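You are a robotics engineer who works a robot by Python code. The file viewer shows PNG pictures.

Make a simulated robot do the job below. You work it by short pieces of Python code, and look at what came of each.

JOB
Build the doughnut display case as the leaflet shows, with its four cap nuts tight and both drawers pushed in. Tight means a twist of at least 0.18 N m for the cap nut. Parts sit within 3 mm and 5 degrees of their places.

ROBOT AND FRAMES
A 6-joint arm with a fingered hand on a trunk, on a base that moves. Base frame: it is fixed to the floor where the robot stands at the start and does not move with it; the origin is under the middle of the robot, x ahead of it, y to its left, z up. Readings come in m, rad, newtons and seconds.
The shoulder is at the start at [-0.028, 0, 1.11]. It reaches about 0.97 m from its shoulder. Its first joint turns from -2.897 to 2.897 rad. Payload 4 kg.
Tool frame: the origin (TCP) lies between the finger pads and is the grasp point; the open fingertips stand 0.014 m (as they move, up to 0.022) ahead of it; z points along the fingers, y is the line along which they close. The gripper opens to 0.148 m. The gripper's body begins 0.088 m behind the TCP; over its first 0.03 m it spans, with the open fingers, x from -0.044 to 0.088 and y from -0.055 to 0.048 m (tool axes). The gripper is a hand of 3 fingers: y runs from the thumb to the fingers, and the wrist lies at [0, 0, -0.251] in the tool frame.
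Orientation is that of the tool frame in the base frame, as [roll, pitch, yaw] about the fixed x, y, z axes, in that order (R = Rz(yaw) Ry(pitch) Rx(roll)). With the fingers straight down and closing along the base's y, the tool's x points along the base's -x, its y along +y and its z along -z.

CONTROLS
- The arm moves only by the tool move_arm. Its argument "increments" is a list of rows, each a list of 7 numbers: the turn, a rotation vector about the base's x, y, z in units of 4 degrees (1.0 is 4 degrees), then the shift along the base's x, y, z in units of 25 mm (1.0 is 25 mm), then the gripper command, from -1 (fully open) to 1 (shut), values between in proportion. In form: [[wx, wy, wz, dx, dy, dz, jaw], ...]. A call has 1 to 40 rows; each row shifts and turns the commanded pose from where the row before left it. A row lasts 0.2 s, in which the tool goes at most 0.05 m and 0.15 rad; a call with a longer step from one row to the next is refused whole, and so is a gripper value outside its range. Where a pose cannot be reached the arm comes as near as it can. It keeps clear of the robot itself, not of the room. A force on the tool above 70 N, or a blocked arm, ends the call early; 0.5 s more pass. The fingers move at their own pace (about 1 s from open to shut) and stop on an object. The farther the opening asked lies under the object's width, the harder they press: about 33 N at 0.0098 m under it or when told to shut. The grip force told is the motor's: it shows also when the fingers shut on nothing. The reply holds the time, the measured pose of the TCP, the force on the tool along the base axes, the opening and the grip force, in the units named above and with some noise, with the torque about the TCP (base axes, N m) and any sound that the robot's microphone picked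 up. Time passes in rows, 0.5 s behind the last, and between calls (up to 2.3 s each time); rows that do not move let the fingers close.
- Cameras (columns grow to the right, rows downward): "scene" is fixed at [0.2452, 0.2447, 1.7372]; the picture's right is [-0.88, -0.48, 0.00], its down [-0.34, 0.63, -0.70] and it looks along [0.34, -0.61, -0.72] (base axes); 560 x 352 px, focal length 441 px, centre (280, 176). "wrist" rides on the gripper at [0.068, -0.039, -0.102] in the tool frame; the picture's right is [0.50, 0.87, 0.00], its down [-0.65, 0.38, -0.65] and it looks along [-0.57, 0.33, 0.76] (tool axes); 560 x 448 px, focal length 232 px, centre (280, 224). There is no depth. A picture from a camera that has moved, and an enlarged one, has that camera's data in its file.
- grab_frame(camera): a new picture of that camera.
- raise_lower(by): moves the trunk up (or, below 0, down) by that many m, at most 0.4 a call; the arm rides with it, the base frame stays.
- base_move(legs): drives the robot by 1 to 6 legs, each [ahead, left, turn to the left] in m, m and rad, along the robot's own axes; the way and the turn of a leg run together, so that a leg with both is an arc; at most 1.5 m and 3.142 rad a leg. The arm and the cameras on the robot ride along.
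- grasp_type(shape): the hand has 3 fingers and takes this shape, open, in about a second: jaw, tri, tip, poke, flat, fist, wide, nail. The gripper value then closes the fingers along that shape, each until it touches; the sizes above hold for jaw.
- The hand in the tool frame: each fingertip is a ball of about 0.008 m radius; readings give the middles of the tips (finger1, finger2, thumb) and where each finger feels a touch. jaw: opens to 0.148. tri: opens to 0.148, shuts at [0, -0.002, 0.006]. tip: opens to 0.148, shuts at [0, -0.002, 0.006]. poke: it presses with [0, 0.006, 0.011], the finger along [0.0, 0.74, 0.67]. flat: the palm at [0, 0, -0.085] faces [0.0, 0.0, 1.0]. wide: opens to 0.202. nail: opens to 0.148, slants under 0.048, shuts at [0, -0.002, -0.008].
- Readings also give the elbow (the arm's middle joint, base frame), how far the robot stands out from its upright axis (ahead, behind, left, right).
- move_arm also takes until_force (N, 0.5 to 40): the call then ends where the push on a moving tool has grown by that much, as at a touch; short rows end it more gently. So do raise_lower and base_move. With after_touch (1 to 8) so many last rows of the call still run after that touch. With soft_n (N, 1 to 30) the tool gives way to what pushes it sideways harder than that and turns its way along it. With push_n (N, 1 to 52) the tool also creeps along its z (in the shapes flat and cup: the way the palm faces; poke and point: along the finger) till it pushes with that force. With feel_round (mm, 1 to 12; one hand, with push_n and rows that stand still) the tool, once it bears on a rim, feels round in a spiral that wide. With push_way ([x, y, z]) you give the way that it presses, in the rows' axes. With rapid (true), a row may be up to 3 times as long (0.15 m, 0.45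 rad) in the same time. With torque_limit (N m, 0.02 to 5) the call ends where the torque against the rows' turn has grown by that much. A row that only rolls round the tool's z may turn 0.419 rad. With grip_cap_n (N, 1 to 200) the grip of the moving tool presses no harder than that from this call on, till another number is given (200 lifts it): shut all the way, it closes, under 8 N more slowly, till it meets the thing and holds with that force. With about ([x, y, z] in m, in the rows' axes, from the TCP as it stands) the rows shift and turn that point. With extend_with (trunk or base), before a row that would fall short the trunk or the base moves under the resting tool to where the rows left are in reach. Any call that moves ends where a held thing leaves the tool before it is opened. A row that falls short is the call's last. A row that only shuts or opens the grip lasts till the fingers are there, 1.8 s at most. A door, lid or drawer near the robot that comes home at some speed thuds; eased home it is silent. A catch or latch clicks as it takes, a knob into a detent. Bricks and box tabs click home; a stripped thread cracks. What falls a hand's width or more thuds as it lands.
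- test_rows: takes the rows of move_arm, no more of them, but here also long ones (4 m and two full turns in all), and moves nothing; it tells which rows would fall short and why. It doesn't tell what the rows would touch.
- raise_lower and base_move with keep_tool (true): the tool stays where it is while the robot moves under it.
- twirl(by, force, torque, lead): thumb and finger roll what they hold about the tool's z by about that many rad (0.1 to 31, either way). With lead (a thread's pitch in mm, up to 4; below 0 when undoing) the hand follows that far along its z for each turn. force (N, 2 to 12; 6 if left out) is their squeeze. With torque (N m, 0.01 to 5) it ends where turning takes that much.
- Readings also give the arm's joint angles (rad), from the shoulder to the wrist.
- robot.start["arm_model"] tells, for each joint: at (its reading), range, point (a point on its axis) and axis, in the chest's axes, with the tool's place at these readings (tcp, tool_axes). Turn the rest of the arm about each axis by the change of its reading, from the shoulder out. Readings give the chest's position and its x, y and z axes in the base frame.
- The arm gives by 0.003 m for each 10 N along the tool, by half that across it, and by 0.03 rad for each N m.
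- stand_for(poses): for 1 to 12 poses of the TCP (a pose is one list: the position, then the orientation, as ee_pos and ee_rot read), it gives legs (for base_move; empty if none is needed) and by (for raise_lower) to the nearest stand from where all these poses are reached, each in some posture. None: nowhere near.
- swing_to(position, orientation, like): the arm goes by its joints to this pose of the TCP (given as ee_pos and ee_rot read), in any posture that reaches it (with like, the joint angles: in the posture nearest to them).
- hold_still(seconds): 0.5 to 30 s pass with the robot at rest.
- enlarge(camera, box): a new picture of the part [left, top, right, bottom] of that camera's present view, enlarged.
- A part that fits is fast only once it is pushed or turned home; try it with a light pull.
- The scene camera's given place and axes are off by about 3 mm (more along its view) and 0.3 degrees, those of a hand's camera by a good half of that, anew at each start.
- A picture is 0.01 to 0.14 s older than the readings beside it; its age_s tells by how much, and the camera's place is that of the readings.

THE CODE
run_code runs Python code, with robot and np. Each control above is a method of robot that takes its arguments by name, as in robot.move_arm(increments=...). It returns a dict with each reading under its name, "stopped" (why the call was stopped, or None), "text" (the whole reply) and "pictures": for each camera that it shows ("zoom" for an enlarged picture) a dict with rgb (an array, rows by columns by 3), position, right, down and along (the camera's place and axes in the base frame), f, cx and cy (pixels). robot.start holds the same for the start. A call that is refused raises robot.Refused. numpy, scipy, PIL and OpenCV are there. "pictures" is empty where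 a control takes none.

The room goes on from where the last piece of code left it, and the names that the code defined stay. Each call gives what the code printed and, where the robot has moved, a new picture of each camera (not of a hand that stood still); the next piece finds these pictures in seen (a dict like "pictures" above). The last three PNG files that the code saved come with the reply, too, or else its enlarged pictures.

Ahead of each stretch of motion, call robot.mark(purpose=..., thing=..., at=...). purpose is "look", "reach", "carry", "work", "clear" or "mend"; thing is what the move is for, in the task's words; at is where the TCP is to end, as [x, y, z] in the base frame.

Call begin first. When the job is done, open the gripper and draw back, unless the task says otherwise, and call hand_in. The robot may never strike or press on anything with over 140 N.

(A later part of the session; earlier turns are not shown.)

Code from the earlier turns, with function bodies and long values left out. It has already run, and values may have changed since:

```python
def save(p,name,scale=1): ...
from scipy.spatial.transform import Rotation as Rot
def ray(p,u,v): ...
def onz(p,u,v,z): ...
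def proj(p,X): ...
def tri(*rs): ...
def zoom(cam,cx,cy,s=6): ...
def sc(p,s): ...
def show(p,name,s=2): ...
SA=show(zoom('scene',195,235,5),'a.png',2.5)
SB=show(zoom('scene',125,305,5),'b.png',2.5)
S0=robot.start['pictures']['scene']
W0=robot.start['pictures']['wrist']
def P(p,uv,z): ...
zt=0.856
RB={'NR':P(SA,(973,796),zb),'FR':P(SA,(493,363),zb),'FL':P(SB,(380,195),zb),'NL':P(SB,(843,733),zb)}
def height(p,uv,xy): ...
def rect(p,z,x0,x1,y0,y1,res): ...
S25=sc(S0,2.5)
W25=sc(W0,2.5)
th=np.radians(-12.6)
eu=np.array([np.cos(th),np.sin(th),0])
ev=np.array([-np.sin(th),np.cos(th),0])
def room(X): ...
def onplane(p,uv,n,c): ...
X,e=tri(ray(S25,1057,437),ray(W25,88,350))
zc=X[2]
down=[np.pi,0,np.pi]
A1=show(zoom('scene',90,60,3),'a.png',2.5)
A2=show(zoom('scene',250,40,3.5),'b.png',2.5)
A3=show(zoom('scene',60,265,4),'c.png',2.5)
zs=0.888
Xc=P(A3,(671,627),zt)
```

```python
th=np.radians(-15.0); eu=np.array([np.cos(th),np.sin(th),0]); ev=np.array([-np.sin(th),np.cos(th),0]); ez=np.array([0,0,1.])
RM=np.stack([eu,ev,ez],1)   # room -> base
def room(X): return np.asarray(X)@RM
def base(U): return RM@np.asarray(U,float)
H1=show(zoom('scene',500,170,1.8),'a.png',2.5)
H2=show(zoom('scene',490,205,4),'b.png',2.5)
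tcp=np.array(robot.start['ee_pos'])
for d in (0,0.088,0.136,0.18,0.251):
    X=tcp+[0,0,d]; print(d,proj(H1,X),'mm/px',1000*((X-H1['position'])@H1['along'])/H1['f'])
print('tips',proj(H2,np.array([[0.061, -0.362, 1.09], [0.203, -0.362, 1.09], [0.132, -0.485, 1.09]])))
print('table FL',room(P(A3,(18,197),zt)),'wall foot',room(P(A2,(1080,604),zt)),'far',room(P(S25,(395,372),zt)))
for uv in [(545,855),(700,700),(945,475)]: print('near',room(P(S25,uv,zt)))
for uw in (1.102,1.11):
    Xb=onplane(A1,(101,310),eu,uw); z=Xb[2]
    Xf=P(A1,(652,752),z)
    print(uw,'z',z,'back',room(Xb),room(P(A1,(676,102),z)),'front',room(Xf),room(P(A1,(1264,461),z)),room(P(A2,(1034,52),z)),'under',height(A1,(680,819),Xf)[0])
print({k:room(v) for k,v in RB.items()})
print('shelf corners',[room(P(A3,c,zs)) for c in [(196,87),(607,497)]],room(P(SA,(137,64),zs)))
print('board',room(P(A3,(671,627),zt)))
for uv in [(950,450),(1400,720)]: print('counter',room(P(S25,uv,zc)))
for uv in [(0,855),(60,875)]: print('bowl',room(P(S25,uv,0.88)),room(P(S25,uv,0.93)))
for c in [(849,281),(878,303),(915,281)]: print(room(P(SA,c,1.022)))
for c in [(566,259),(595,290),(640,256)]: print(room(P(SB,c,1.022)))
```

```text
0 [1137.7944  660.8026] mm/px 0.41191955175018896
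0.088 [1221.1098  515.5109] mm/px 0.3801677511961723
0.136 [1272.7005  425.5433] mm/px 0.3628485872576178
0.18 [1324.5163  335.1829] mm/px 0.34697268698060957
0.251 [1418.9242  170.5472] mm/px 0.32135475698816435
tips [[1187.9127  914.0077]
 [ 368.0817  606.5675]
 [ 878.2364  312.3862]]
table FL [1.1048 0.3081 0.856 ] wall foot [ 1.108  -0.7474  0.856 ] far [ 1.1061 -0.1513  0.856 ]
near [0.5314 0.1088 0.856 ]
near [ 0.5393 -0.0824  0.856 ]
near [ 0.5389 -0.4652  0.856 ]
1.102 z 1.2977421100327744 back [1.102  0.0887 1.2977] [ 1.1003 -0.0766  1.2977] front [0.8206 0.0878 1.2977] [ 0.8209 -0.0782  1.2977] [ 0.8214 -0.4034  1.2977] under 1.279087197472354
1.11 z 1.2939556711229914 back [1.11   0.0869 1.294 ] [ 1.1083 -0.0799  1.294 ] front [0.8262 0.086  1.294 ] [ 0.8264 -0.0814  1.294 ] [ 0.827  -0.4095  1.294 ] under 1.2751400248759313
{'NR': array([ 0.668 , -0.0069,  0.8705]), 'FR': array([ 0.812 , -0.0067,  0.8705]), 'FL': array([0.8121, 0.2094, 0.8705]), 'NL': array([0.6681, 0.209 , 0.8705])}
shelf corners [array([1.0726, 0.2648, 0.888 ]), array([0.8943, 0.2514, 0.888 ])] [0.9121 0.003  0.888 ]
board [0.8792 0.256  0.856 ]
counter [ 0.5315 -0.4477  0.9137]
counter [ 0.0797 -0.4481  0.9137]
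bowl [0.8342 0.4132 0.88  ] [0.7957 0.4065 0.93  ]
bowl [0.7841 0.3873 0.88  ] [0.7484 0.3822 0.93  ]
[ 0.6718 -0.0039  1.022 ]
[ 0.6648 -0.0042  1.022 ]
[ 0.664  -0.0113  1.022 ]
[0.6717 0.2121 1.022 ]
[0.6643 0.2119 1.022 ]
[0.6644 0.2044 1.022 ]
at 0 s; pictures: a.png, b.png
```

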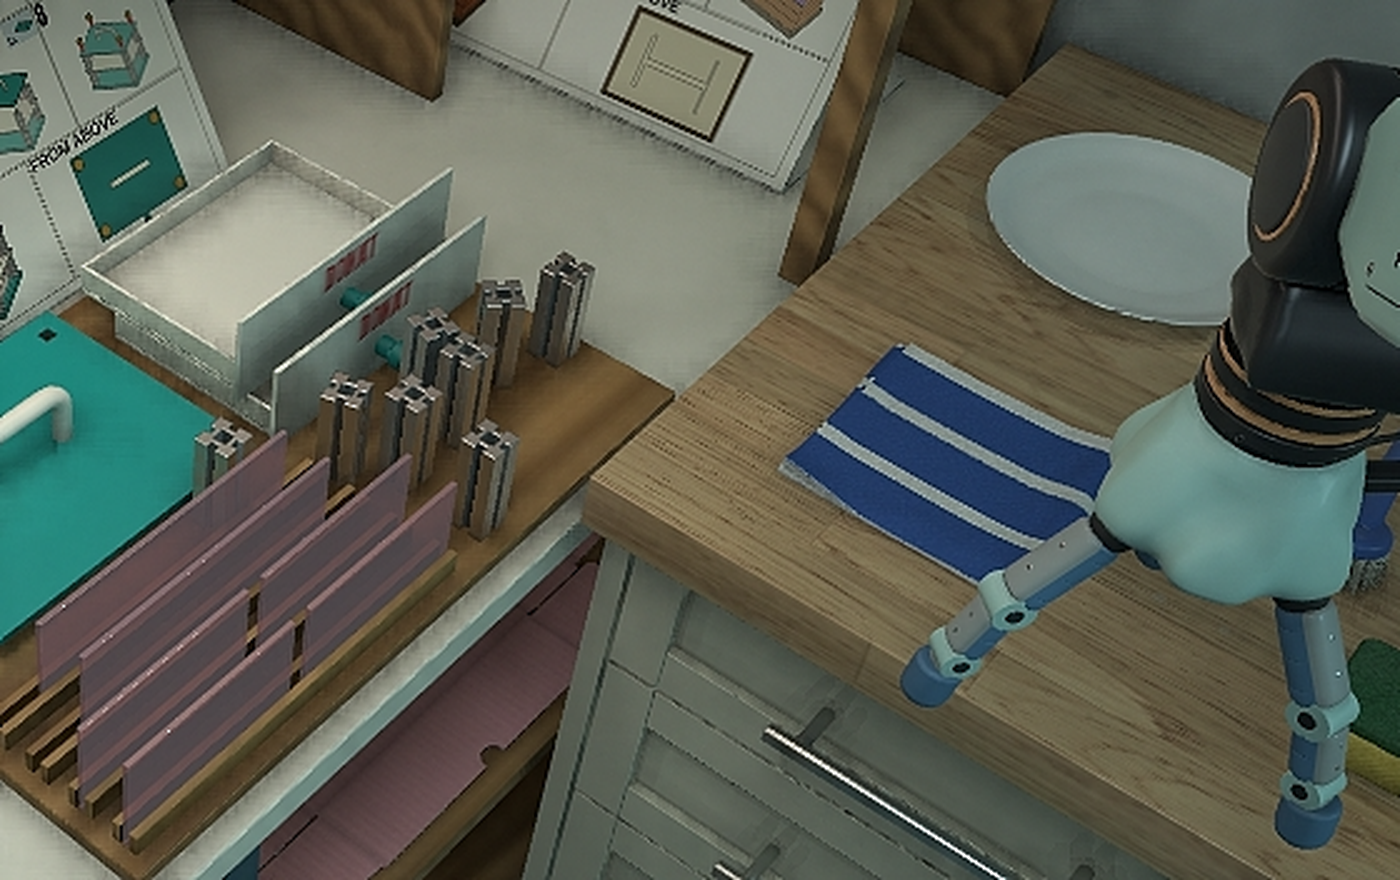

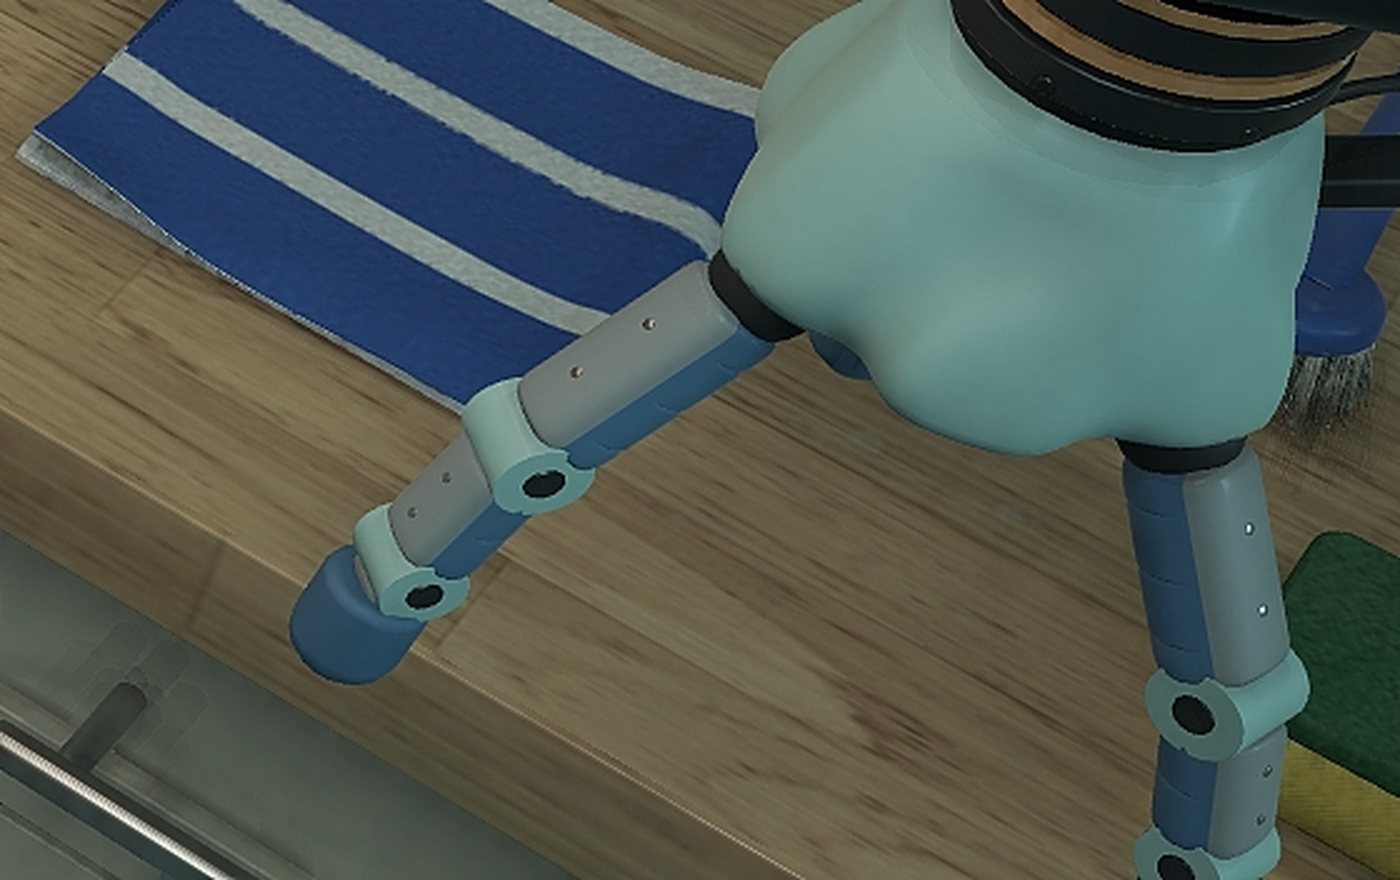

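```python
B1=show(zoom('wrist',440,110,1.8),'a.png',2)
def Rdown(yaw):  # tool straight down; yaw = heading of tool +y axis minus 90 deg
    return Rot.from_euler('xyz',[np.pi,0,np.pi+yaw])
cur=np.array(robot.start['ee_pos'])
for tgt in ([0.6,0,0.88],[0.68,0,0.88],[0.72,0,0.88],[0.8,0,0.88],[0.9,0,0.88],[0.64,0,1.10],[0.7,0,1.10]):
    d=(np.array(tgt)-cur)/0.025
    r=robot.test_rows(increments=[[0,0,0,*d,-1]]); print(tgt,r['text'].split('fingertips')[0])
    r=robot.stand_for(poses=[list(tgt)+[np.pi,0,np.pi]]); print('   ',r['text'].replace('\n',' '))
```

```text
[0.6, 0, 0.88] every row is in reach

    legs: [[0.075, 0.0, 0.0]] by: 0.0
[0.68, 0, 0.88] every row is in reach

    legs: [[0.15, 0.0, 0.0]] by: 0.0
[0.72, 0, 0.88] would fall short: row 1 (row 1: the arm is stretched; short by 0.035 m and 0.0 rad; no clear posture reaches the last pose from here; it does with the base 0.1 m ahead and 0.0 to the left; it does with the tool turned by [0.367, -0.367, 0.0] rad about the base axes; with extend_with the robot looks for a place from which the rows are in reach)

    legs: [[0.225, 0.0, 0.0]] by: 0.0
[0.8, 0, 0.88] would fall short: row 1 (row 1: the arm is stretched; short by 0.135 m and 0.0 rad; no clear posture reaches the last pose from here; it does with the base 0.2 m ahead and 0.0 to the left; with extend_with the robot looks for a place from which the rows are in reach)

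    legs: [[0.3, 0.0, 0.0]] by: 0.0
[0.9, 0, 0.88] would fall short: row 1 (row 1: the arm is stretched; short by 0.254 m and 0.0 rad; no clear posture reaches the last pose from here; it does with the base 0.3 m ahead and 0.0 to the left; with extend_with the robot looks for a place from which the rows are in reach)

    legs: [[0.3, 0.0, 0.0]] by: 0.0
[0.64, 0, 1.1] every row is in reach

    legs: [[0.15, 0.0, 0.0]] by: 0.0
[0.7, 0, 1.1] would fall short: row 1 (row 1: the arm is stretched; short by 0.057 m and 0.0 rad; no clear posture reaches the last pose from here; it does with the base 0.1 m ahead and 0.0 to the left; it does with the tool turned by [0.0, -0.524, 0.0] rad about the base axes; with extend_with the robot looks for a place from which the rows are in reach)

    legs: [[0.225, 0.0, 0.0]] by: 0.0
at 0 s; pictures: scene, wrist, a.png
```

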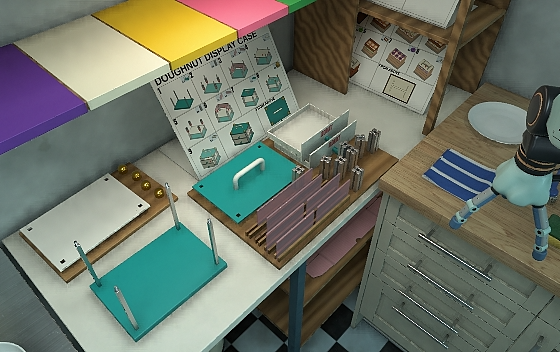

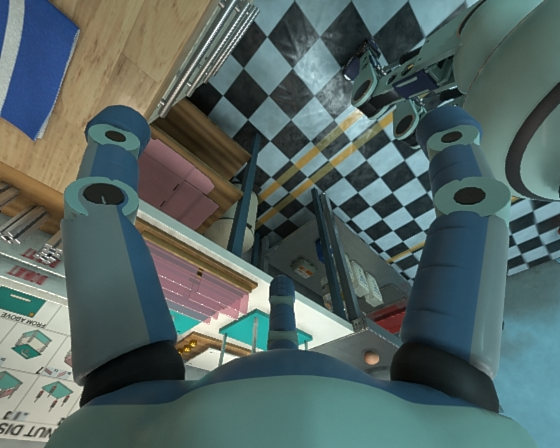

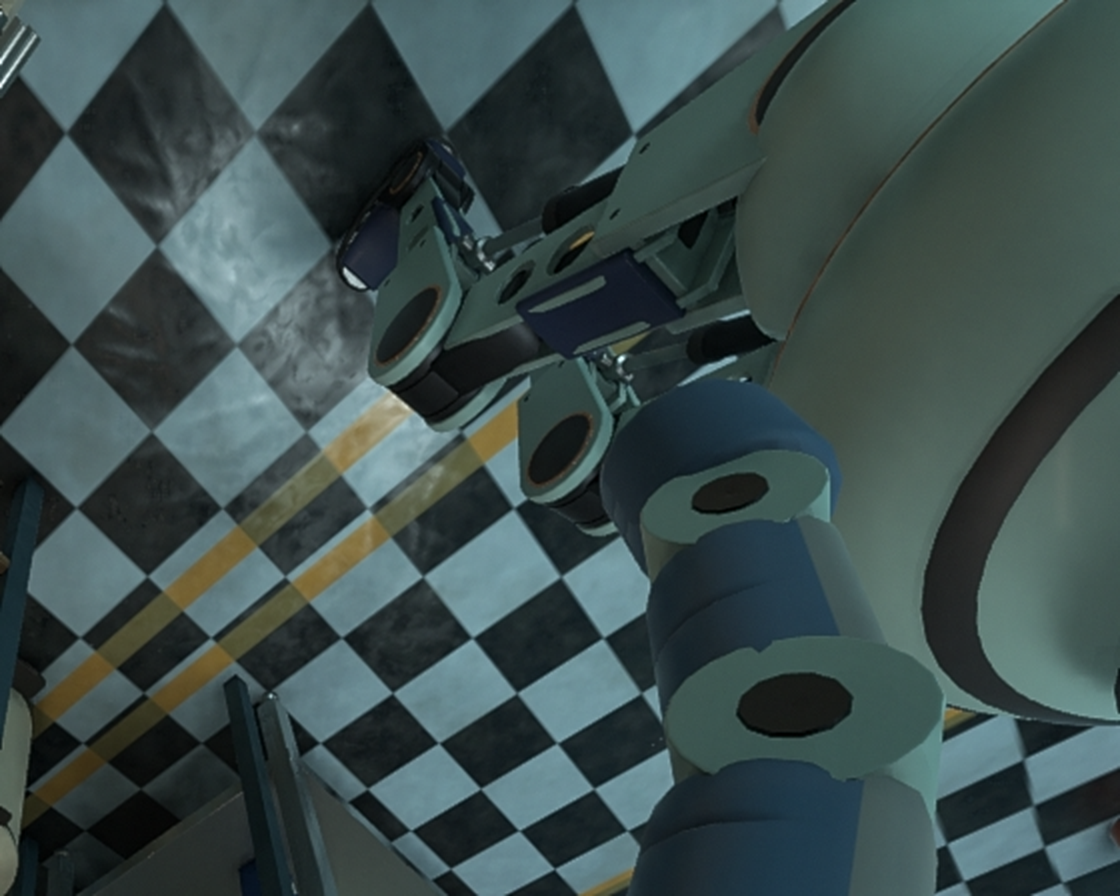

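```python
N1=show(zoom('scene',143,182,6),'a.png',2.5)
for x in (0.92,0.95,0.98,1.0,1.03):
  for v in (0.0,0.12,-0.1):
    X=base([x,v,0.88])
    r=robot.stand_for(poses=[list(X)+[np.pi,0,np.pi]]); print(x,v,'   ',r['text'].replace('\n',' '))
```

```text
0.92 0.0     legs: [[0.3, -0.075, 0.0]] by: 0.0
0.92 0.12     legs: [[0.3, -0.075, 0.0]] by: 0.0
0.92 -0.1     legs: [[0.3, -0.075, 0.0]] by: 0.0
0.95 0.0     legs: [[0.3, -0.075, 0.0]] by: 0.0
0.95 0.12     legs: [[0.3, -0.075, 0.0]] by: 0.0
0.95 -0.1     legs: [[0.3, -0.075, 0.0]] by: 0.0
0.98 0.0     legs: [[0.3, -0.075, 0.0], [0.0, 0.0, 1.047]] by: 0.0
0.98 0.12     legs: [[0.3, -0.075, 0.0], [0.0, 0.0, 1.571]] by: 0.0
0.98 -0.1     legs: [[0.3, -0.075, 0.0], [0.0, 0.0, 1.047]] by: 0.0
1.0 0.0     legs: [[0.3, -0.075, 0.0], [0.0, 0.0, 1.571]] by: 0.0
1.0 0.12     legs: None by: None
1.0 -0.1     legs: None by: None
1.03 0.0     legs: None by: None
1.03 0.12     legs: None by: None
1.03 -0.1     legs: None by: None
at 0 s; pictures: scene, wrist, a.png
```

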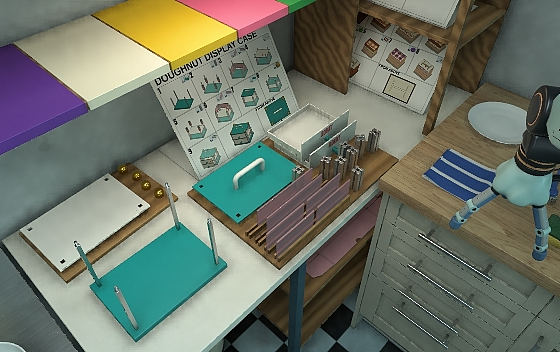

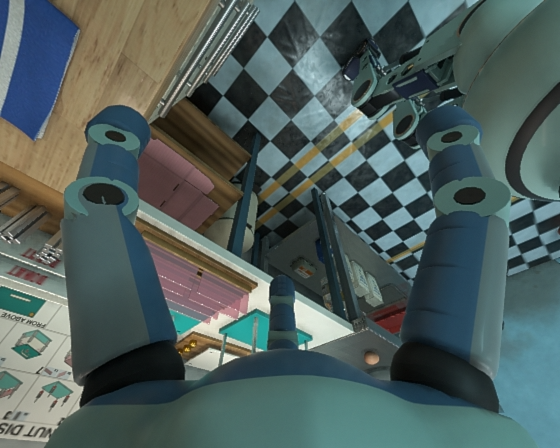

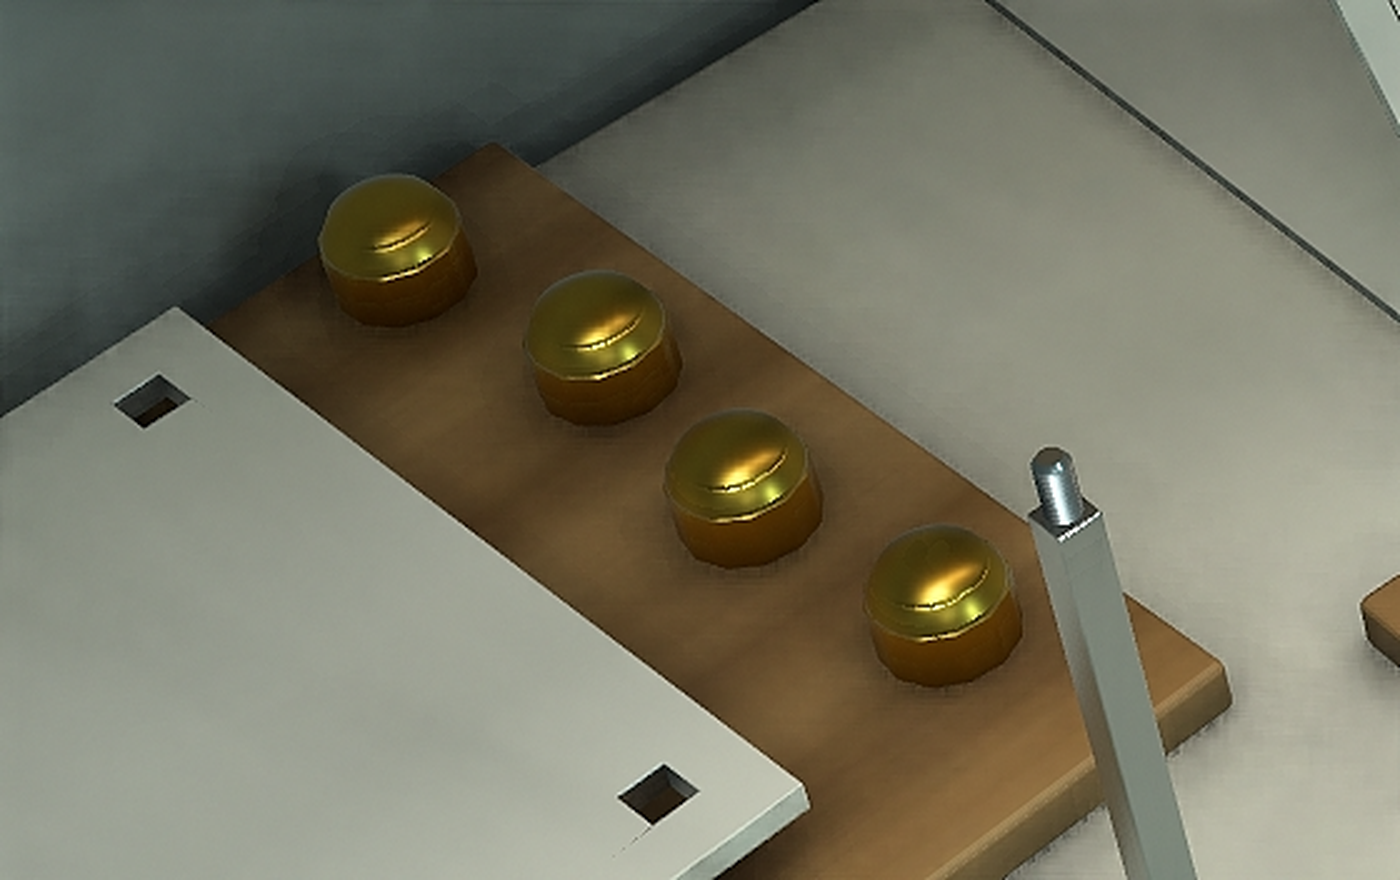

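```python
zb2=0.865
for uv in [(946,630),(746,512),(605,372),(402,276)]: print('nut base centre',room(P(N1,uv,zb2)))
print('nut dia',np.linalg.norm(P(N1,(870,628),zb2)-P(N1,(1022,630),zb2)))
Xn=P(N1,(946,630),zb2); print('cyl top',height(N1,(939,589),Xn))
Q1=show(zoom('scene',350,160,5),'a.png',2.5)
Q2=show(zoom('scene',310,195,5),'b.png',2.5)
Q3=show(zoom('scene',275,240,5),'c.png',2.5)
```

```text
nut base centre [ 0.9439 -0.043   0.865 ]
nut base centre [ 0.9934 -0.0349  0.865 ]
nut base centre [ 1.0417 -0.0372  0.865 ]
nut base centre [ 1.0902 -0.0252  0.865 ]
nut dia 0.02696576320518525
cyl top (np.float64(0.8754461760566536), array([-0.0005, -0.0006]))
at 0 s; pictures: a.png, b.png, c.png
```

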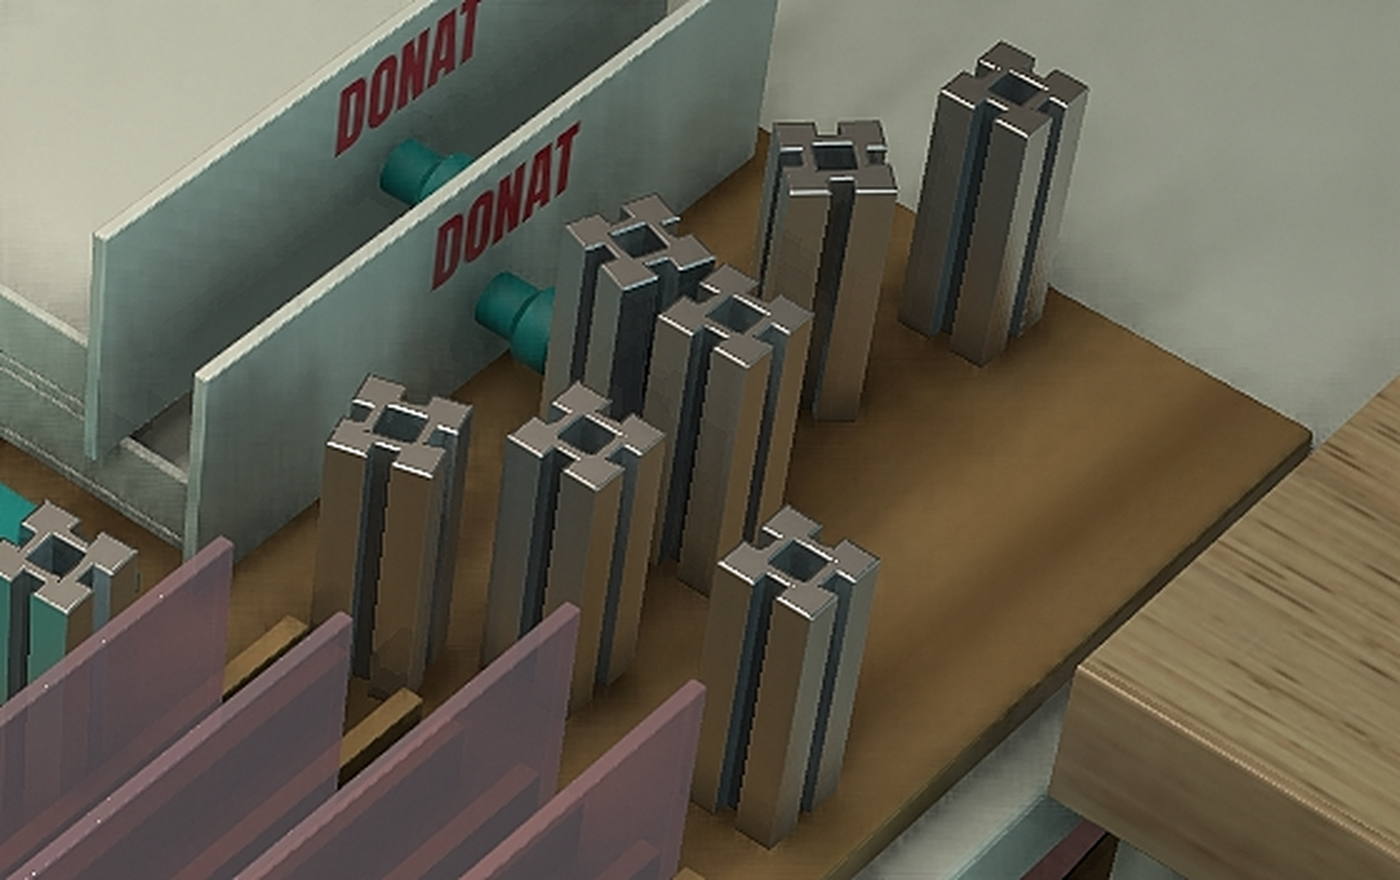

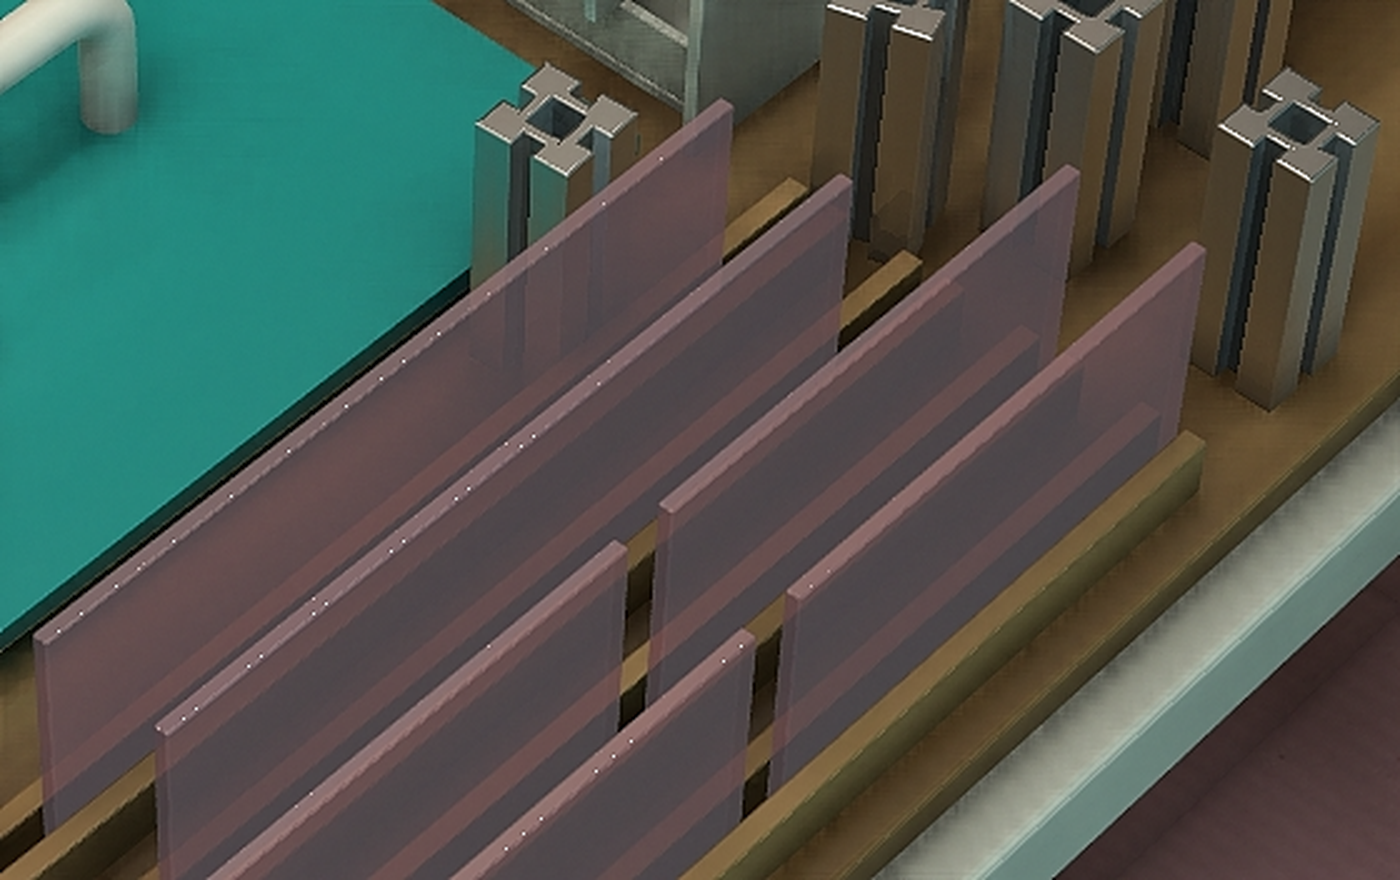

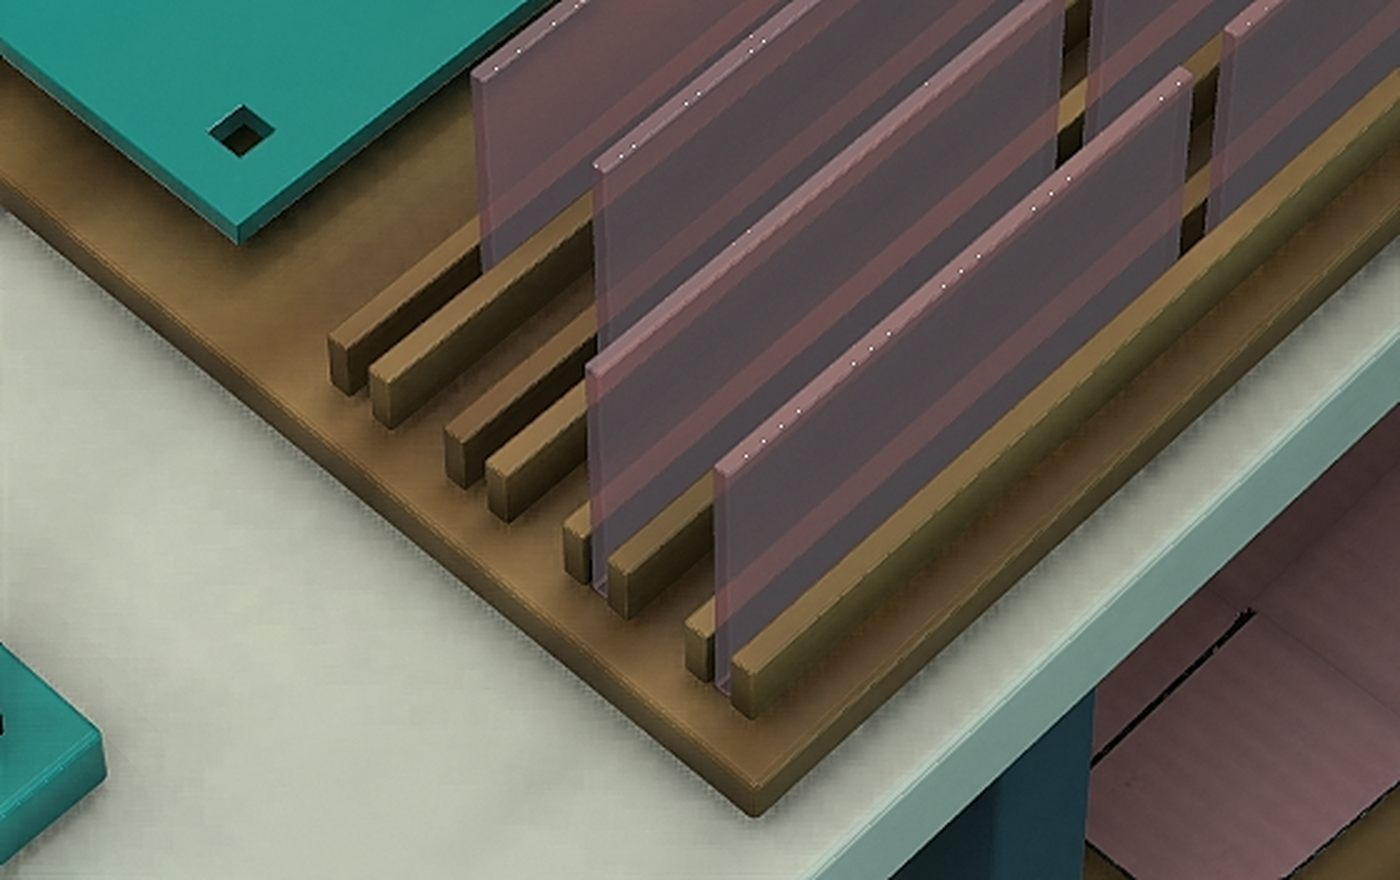

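```python
Xb=P(Q1,(771,849),zb2); print('post height',height(Q1,(813,619),Xb))
Xb=P(Q1,(981,366),zb2); print('post height',height(Q1,(1027,138),Xb))
Xb=P(Q3,(727,697),zb2); print('pane height',height(Q3,(726,474),Xb))
Xb=P(Q3,(752,818),zt); print('board',height(Q3,(752,791),Xb),room(Xb))
zp=0.935
pc={'A':(Q1,[(718,562),(787,505),(880,557),(813,619)]),
    'B':(Q1,[(507,437),(577,381),(665,434),(597,490)]),
    'C':(Q1,[(328,441),(371,374),(473,404),(432,476)]),
    'D':(Q1,[(657,315),(723,264),(812,312),(747,367)]),
    'E':(Q1,[(566,228),(655,194),(715,256),(625,291)]),
    'F':(Q1,[(774,122),(881,120),(897,192),(790,195)]),
    'G':(Q1,[(939,88),(1001,41),(1089,87),(1027,138)]),
    'H':(Q2,[(475,122),(546,62),(638,113),(568,176)])}
POST={}
for k,(p,cs) in pc.items():
    X=np.array([room(P(p,c,zp)) for c in cs]); c=X.mean(0)
    e=np.roll(X,-1,0)-X; L=np.linalg.norm(e,axis=1); a=np.arctan2(e[:,1],e[:,0]); ya=np.angle(np.exp(4j*a).mean())/4
    POST[k]=(c,ya); print(k,c,L,np.degrees(ya))
for cs in [[(771,559),(798,541),(829,559),(802,580)],[(558,435),(584,414),(615,435),(588,455)]]:
    X=np.array([room(P(Q1,c,zp)) for c in cs]); print('hole',np.linalg.norm(np.roll(X,-1,0)-X,axis=1))
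print('groove',np.linalg.norm(P(Q1,(752,584),zp)-P(Q1,(777,599),zp)))
pp={'L1':((Q2,(41,638)),(Q2,(727,103))),'L2':((Q2,(163,727)),(Q2,(846,178))),'S3r':((Q2,(666,507)),(Q2,(1073,169))),'S4r':((Q2,(793,594)),(Q2,(1199,247))),
    'S3l':((Q3,(593,371)),(Q2,(621,545))),'S4l':((Q3,(721,470)),(Q2,(749,633)))}
for k,(a,b) in pp.items():
    A=room(P(a[0],a[1],0.934));B=room(P(b[0],b[1],0.934)); d=A-B; print(k,A,B,(A+B)/2,np.linalg.norm(d),np.degrees(np.arctan2(d[1],d[0]))-90)
print('thick',np.linalg.norm(P(Q3,(714,466),0.934)-P(Q3,(727,475),0.934)))
```

```text
post height (np.float64(0.9348833983773246), array([0., 0.]))
post height (np.float64(0.9342736141502006), array([0.0001, 0.    ]))
pane height (np.float64(0.935369125999269), array([-0.0001, -0.0001]))
board (np.float64(0.865091007292202), array([-0., -0.])) [ 0.5584 -0.0995  0.856 ]
A [ 0.5845 -0.4198  0.935 ] [0.0233 0.0231 0.024  0.024 ] 1.072885026413402
B [ 0.6394 -0.4189  0.935 ] [0.0238 0.0236 0.0233 0.0236] 0.3968818004550928
C [ 0.67   -0.3947  0.935 ] [0.0231 0.0229 0.0242 0.0236] 18.03669534938724
D [ 0.6398 -0.4708  0.935 ] [0.023  0.0233 0.0236 0.024 ] 0.7643081327741564
E [ 0.6689 -0.4752  0.935 ] [0.0235 0.0232 0.0236 0.0232] -17.95221523480313
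F [ 0.6551 -0.5277  0.935 ] [0.024  0.0244 0.0237 0.0247] -44.75986863465561
G [ 0.6403 -0.5745  0.935 ] [0.0233 0.0237 0.0242 0.0243] -0.3041296111024861
H [ 0.696  -0.3151  0.935 ] [0.0233 0.0239 0.0236 0.0243] 4.017405296262888
hole [0.0081 0.0078 0.0088 0.0083]
hole [0.0089 0.0087 0.0087 0.0084]
groove 0.006316172330312944
L1 [ 0.6737 -0.1453  0.934 ] [ 0.6741 -0.3435  0.934 ] [ 0.6739 -0.2444  0.934 ] 0.19819644138342324 0.11052727122610406
L2 [ 0.642 -0.146  0.934] [ 0.6423 -0.3438  0.934 ] [ 0.6422 -0.2449  0.934 ] 0.19779205518947157 0.11092762773444065
S3r [ 0.6102 -0.2515  0.934 ] [ 0.6105 -0.3779  0.934 ] [ 0.6103 -0.3147  0.934 ] 0.12639005087369629 0.14558363660279383
S4r [ 0.5783 -0.2517  0.934 ] [ 0.5784 -0.3781  0.934 ] [ 0.5783 -0.3149  0.934 ] 0.1263450864045944 0.05020557880442311
S3l [ 0.6094 -0.1115  0.934 ] [ 0.61   -0.2383  0.934 ] [ 0.6097 -0.1749  0.934 ] 0.12682141169619943 0.27869716189198357
S4l [ 0.5777 -0.1118  0.934 ] [ 0.578  -0.2386  0.934 ] [ 0.5778 -0.1752  0.934 ] 0.12682926816503318 0.1555639990505142
thick 0.0030212752644113274
at 0 s; pictures: none, as the robot has not moved
```

```python
PICS=[]   # (tag, picture, readings)
def brief(r):
    keys=['stopped','clock','ee_pos','ee_rot','ft_force','ft_torque','finger_gap','gripper_force']
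    print(r['text'])
robot.mark(purpose='reach',thing='base of the display case',at=[0.43,-0.475,1.095])
r=robot.base_move(legs=[[0.295,-0.072,0.0]])
brief(r)
```

```text
clock: 2.4
ee_pos: [0.4191, -0.4748, 1.0949]
ee_rot: [-3.141, -0.001, 3.138]
ft_force: [-0.1, -0.2, -0.3]
ft_torque: [-0.03, 0.01, 0.0]
finger_gap: 0.1482
gripper_force: 0.0
shape: jaw
fingertips: [[0.0716, 0.0403, 0.0054], [-0.0713, 0.0408, 0.0057], [0.0006, -0.0821, 0.0063]]
joint angles: [1.272, 0.143, 0.0, 1.854, 0.157, 1.107, -2.909]
elbow: [0.338, -0.1604, 1.4685]
trunk travel left (down, up): [-0.261, 0.056]
robot x, y, heading: [0.2867, -0.0706, -0.011]
stands out: [0.26, 0.287, 0.364, 0.494]
chest position: [0.23, -0.0736, 1.1146]
chest axes: [[0.9893, -0.0031, -0.1459], [0.0031, 1.0, 0.0001], [0.1459, -0.0006, 0.9893]]
at 2 s; pictures: scene, wrist
```

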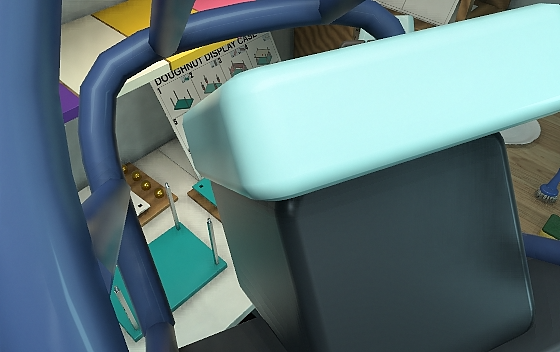

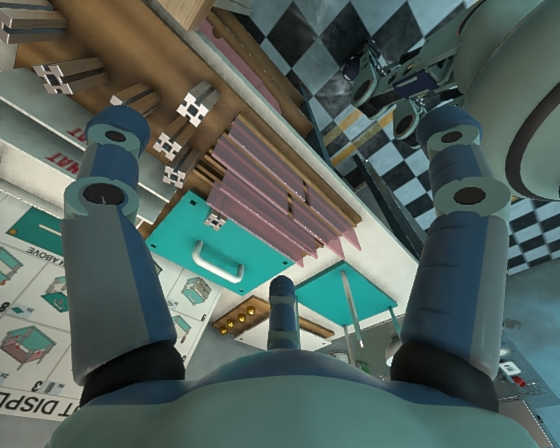

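```python
for x in (0.98,1.0,1.03,1.06,1.09):
  for v in (0.1,-0.03):
    X=base([x,v,0.88])
    q=robot.stand_for(poses=[list(X)+[np.pi,0,np.pi]]); print(x,v,'   ',q['text'].replace('\n',' '))
for i in range(6):
    q=robot.grab_frame(camera='wrist'); p=q['pictures']['wrist']; print(p['position'],p['along'],p['right'],p['age_s'])
print(q['text'])
V1=show(zoom('wrist',170,140,3.5),'a.png',2)
V2=show(zoom('wrist',330,310,3.0),'b.png',2)
V3=show(zoom('wrist',490,380,3.2),'c.png',2)
```

```text
0.98 0.1     legs: [[0.0, 0.0, 1.571]] by: 0.0
0.98 -0.03     legs: [[0.0, 0.0, 1.571]] by: 0.0
1.0 0.1     legs: None by: None
1.0 -0.03     legs: None by: None
1.03 0.1     legs: None by: None
1.03 -0.03     legs: None by: None
1.06 0.1     legs: None by: None
1.06 -0.03     legs: None by: None
1.09 0.1     legs: None by: None
1.09 -0.03     legs: None by: None
[ 0.351  -0.5129  1.1971] [ 0.5663  0.326  -0.757 ] [-0.4982  0.867   0.0007] 0.025
[ 0.351  -0.5129  1.1971] [ 0.5663  0.326  -0.757 ] [-0.4982  0.867   0.0007] 0.025
[ 0.351  -0.5129  1.1971] [ 0.5663  0.326  -0.757 ] [-0.4982  0.867   0.0007] 0.025
[ 0.351  -0.5129  1.1971] [ 0.5663  0.326  -0.757 ] [-0.4982  0.867   0.0007] 0.025
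[ 0.351  -0.5129  1.1971] [ 0.5663  0.326  -0.757 ] [-0.4982  0.867   0.0007] 0.025
[ 0.351  -0.5129  1.1971] [ 0.5663  0.326  -0.757 ] [-0.4982  0.867   0.0007] 0.025
taken
at 2 s; pictures: scene, wrist, a.png, b.png, c.png
```

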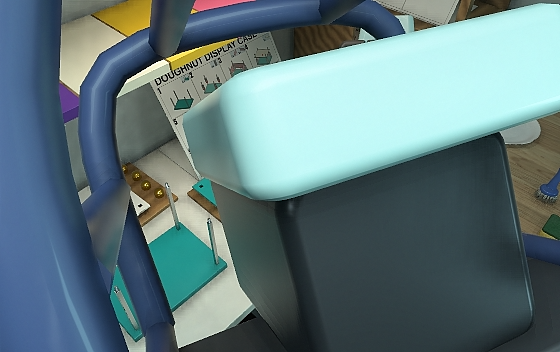

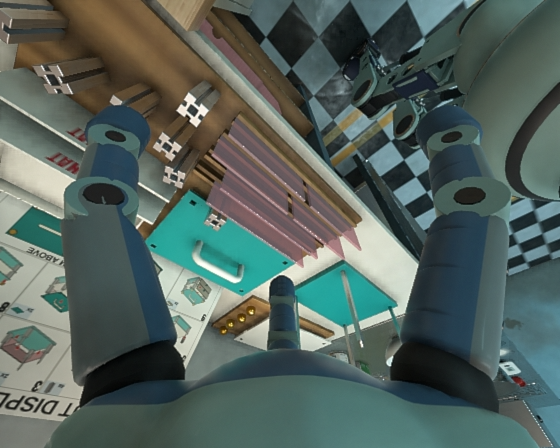

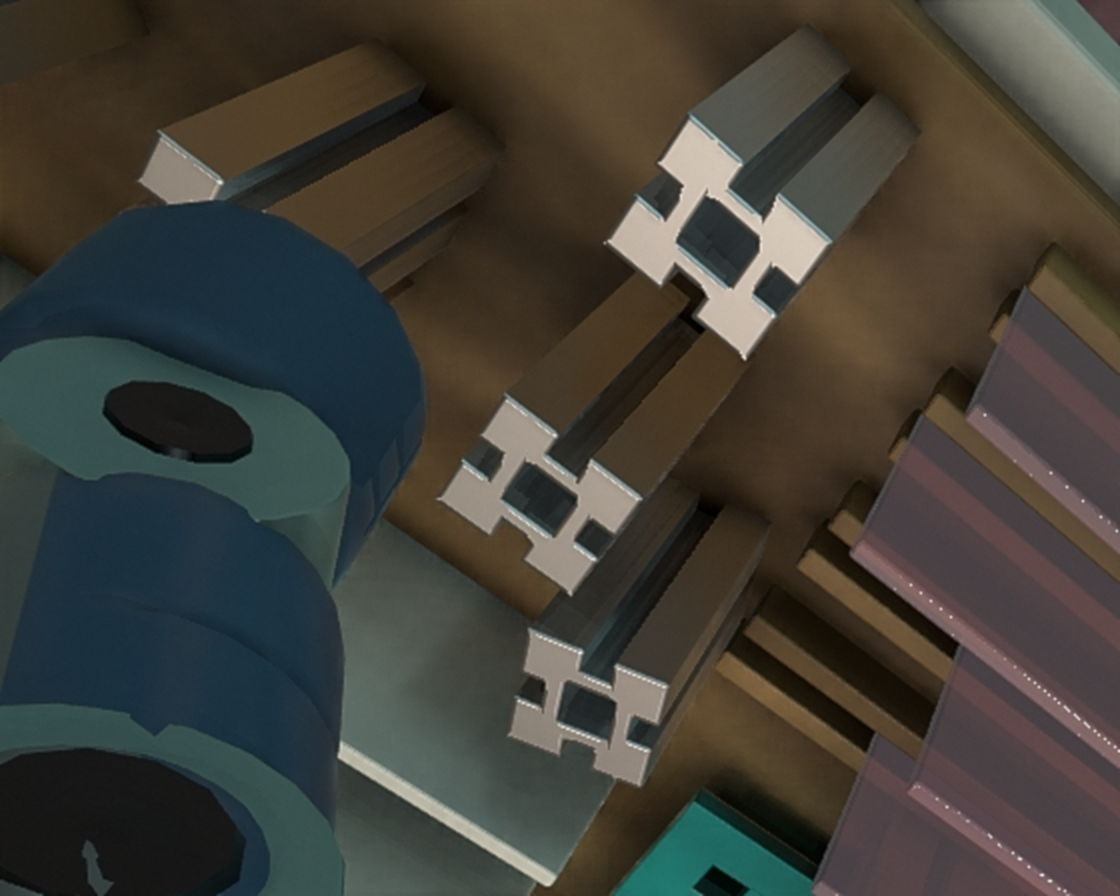

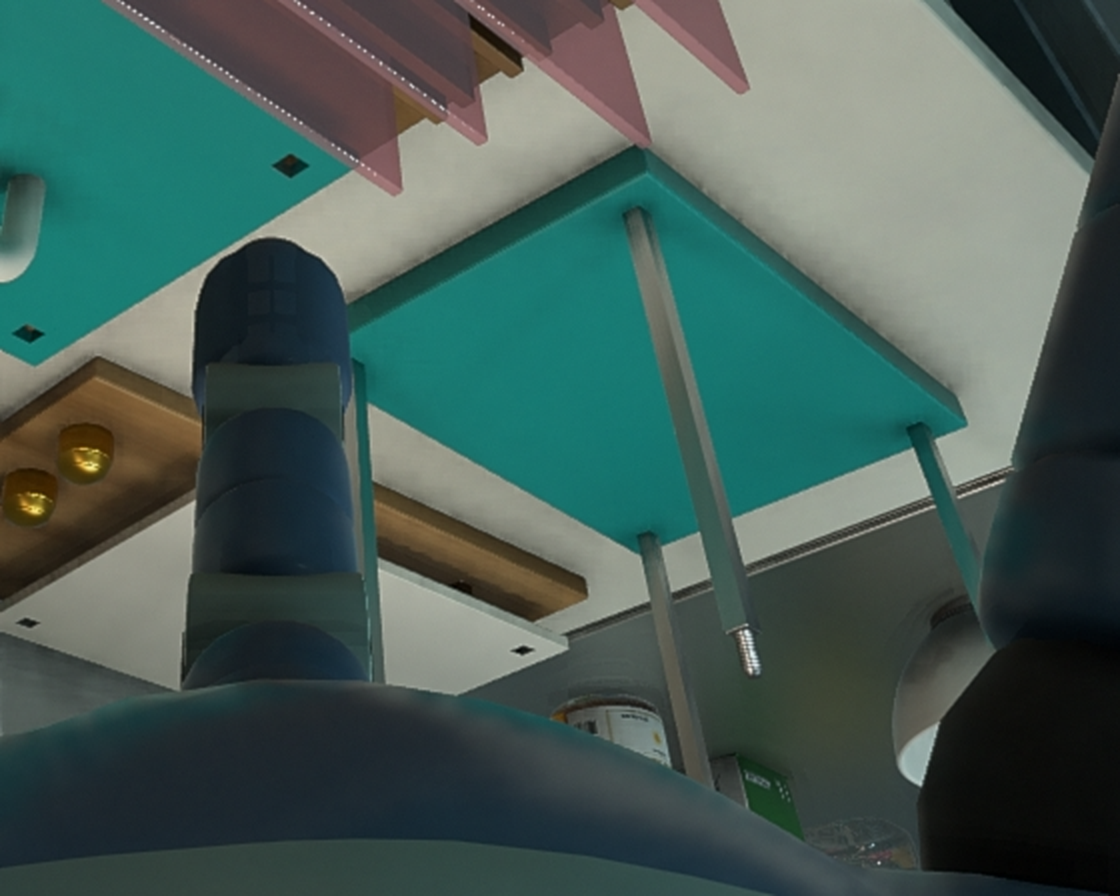

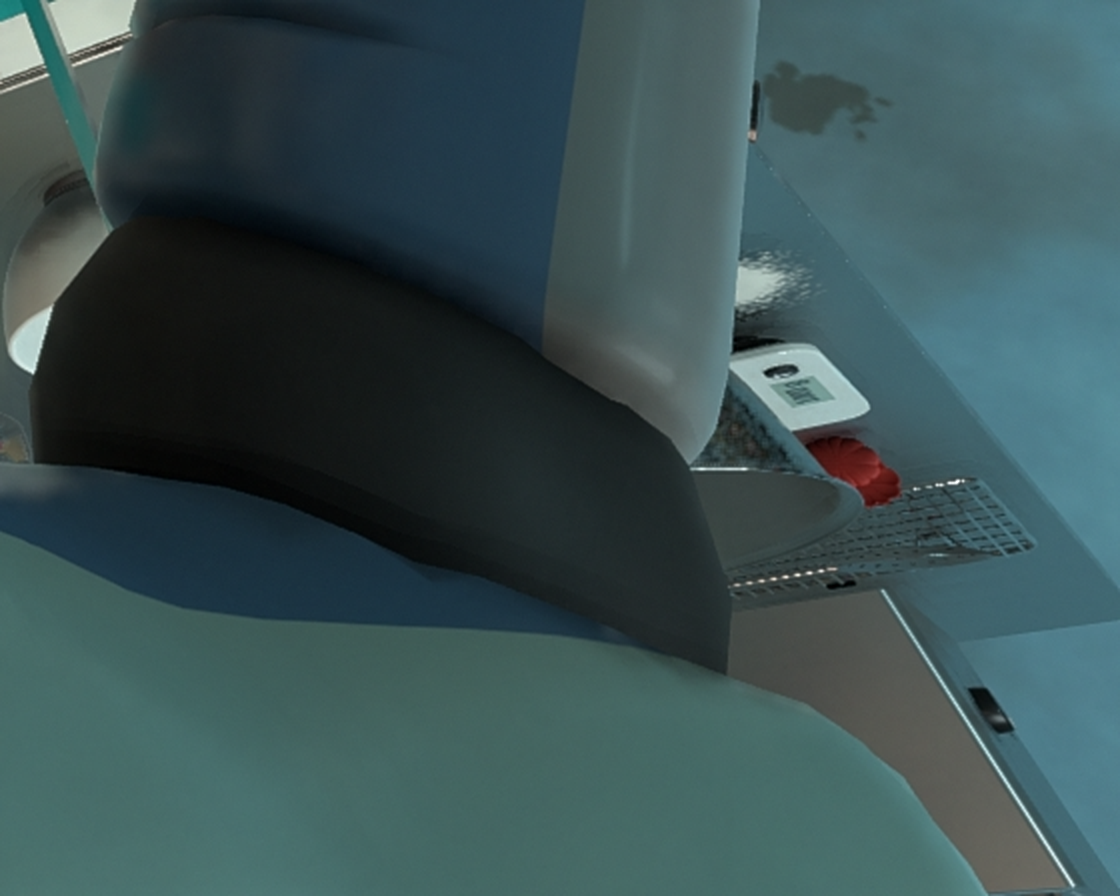

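```python
V4=sc(zoom('wrist',215,245,3.5),2); V5=sc(zoom('wrist',60,70,3.5),2); V6=sc(zoom('wrist',350,315,4),2); V7=sc(zoom('wrist',290,200,3),2)
R1=r
robot.mark(purpose='reach',thing='base of the display case',at=[0.71,-0.085,1.095])
r=robot.base_move(legs=[[0,0,1.22]])
brief(r)
```

```text
clock: 5.7
ee_pos: [0.712, -0.0779, 1.0953]
ee_rot: [-3.141, 0.0, -1.902]
ft_force: [-1.2, 0.9, 0.3]
ft_torque: [0.05, -0.02, -0.01]
finger_gap: 0.1482
gripper_force: 0.1
shape: jaw
fingertips: [[0.0716, 0.0403, 0.0054], [-0.0713, 0.0408, 0.0057], [0.0006, -0.0821, 0.0063]]
joint angles: [1.271, 0.143, 0.0, 1.854, 0.155, 1.107, -2.909]
elbow: [0.3894, -0.0514, 1.4685]
trunk travel left (down, up): [-0.261, 0.056]
robot x, y, heading: [0.2885, -0.0714, 1.246]
stands out: [0.26, 0.287, 0.363, 0.494]
chest position: [0.2689, -0.1264, 1.116]
chest axes: [[0.3204, 0.936, -0.1457], [-0.9461, 0.3239, 0.0002], [0.0474, 0.1378, 0.9893]]
at 6 s; pictures: scene, wrist, 089_zoom.png, 090_zoom.png, 091_zoom.png
```

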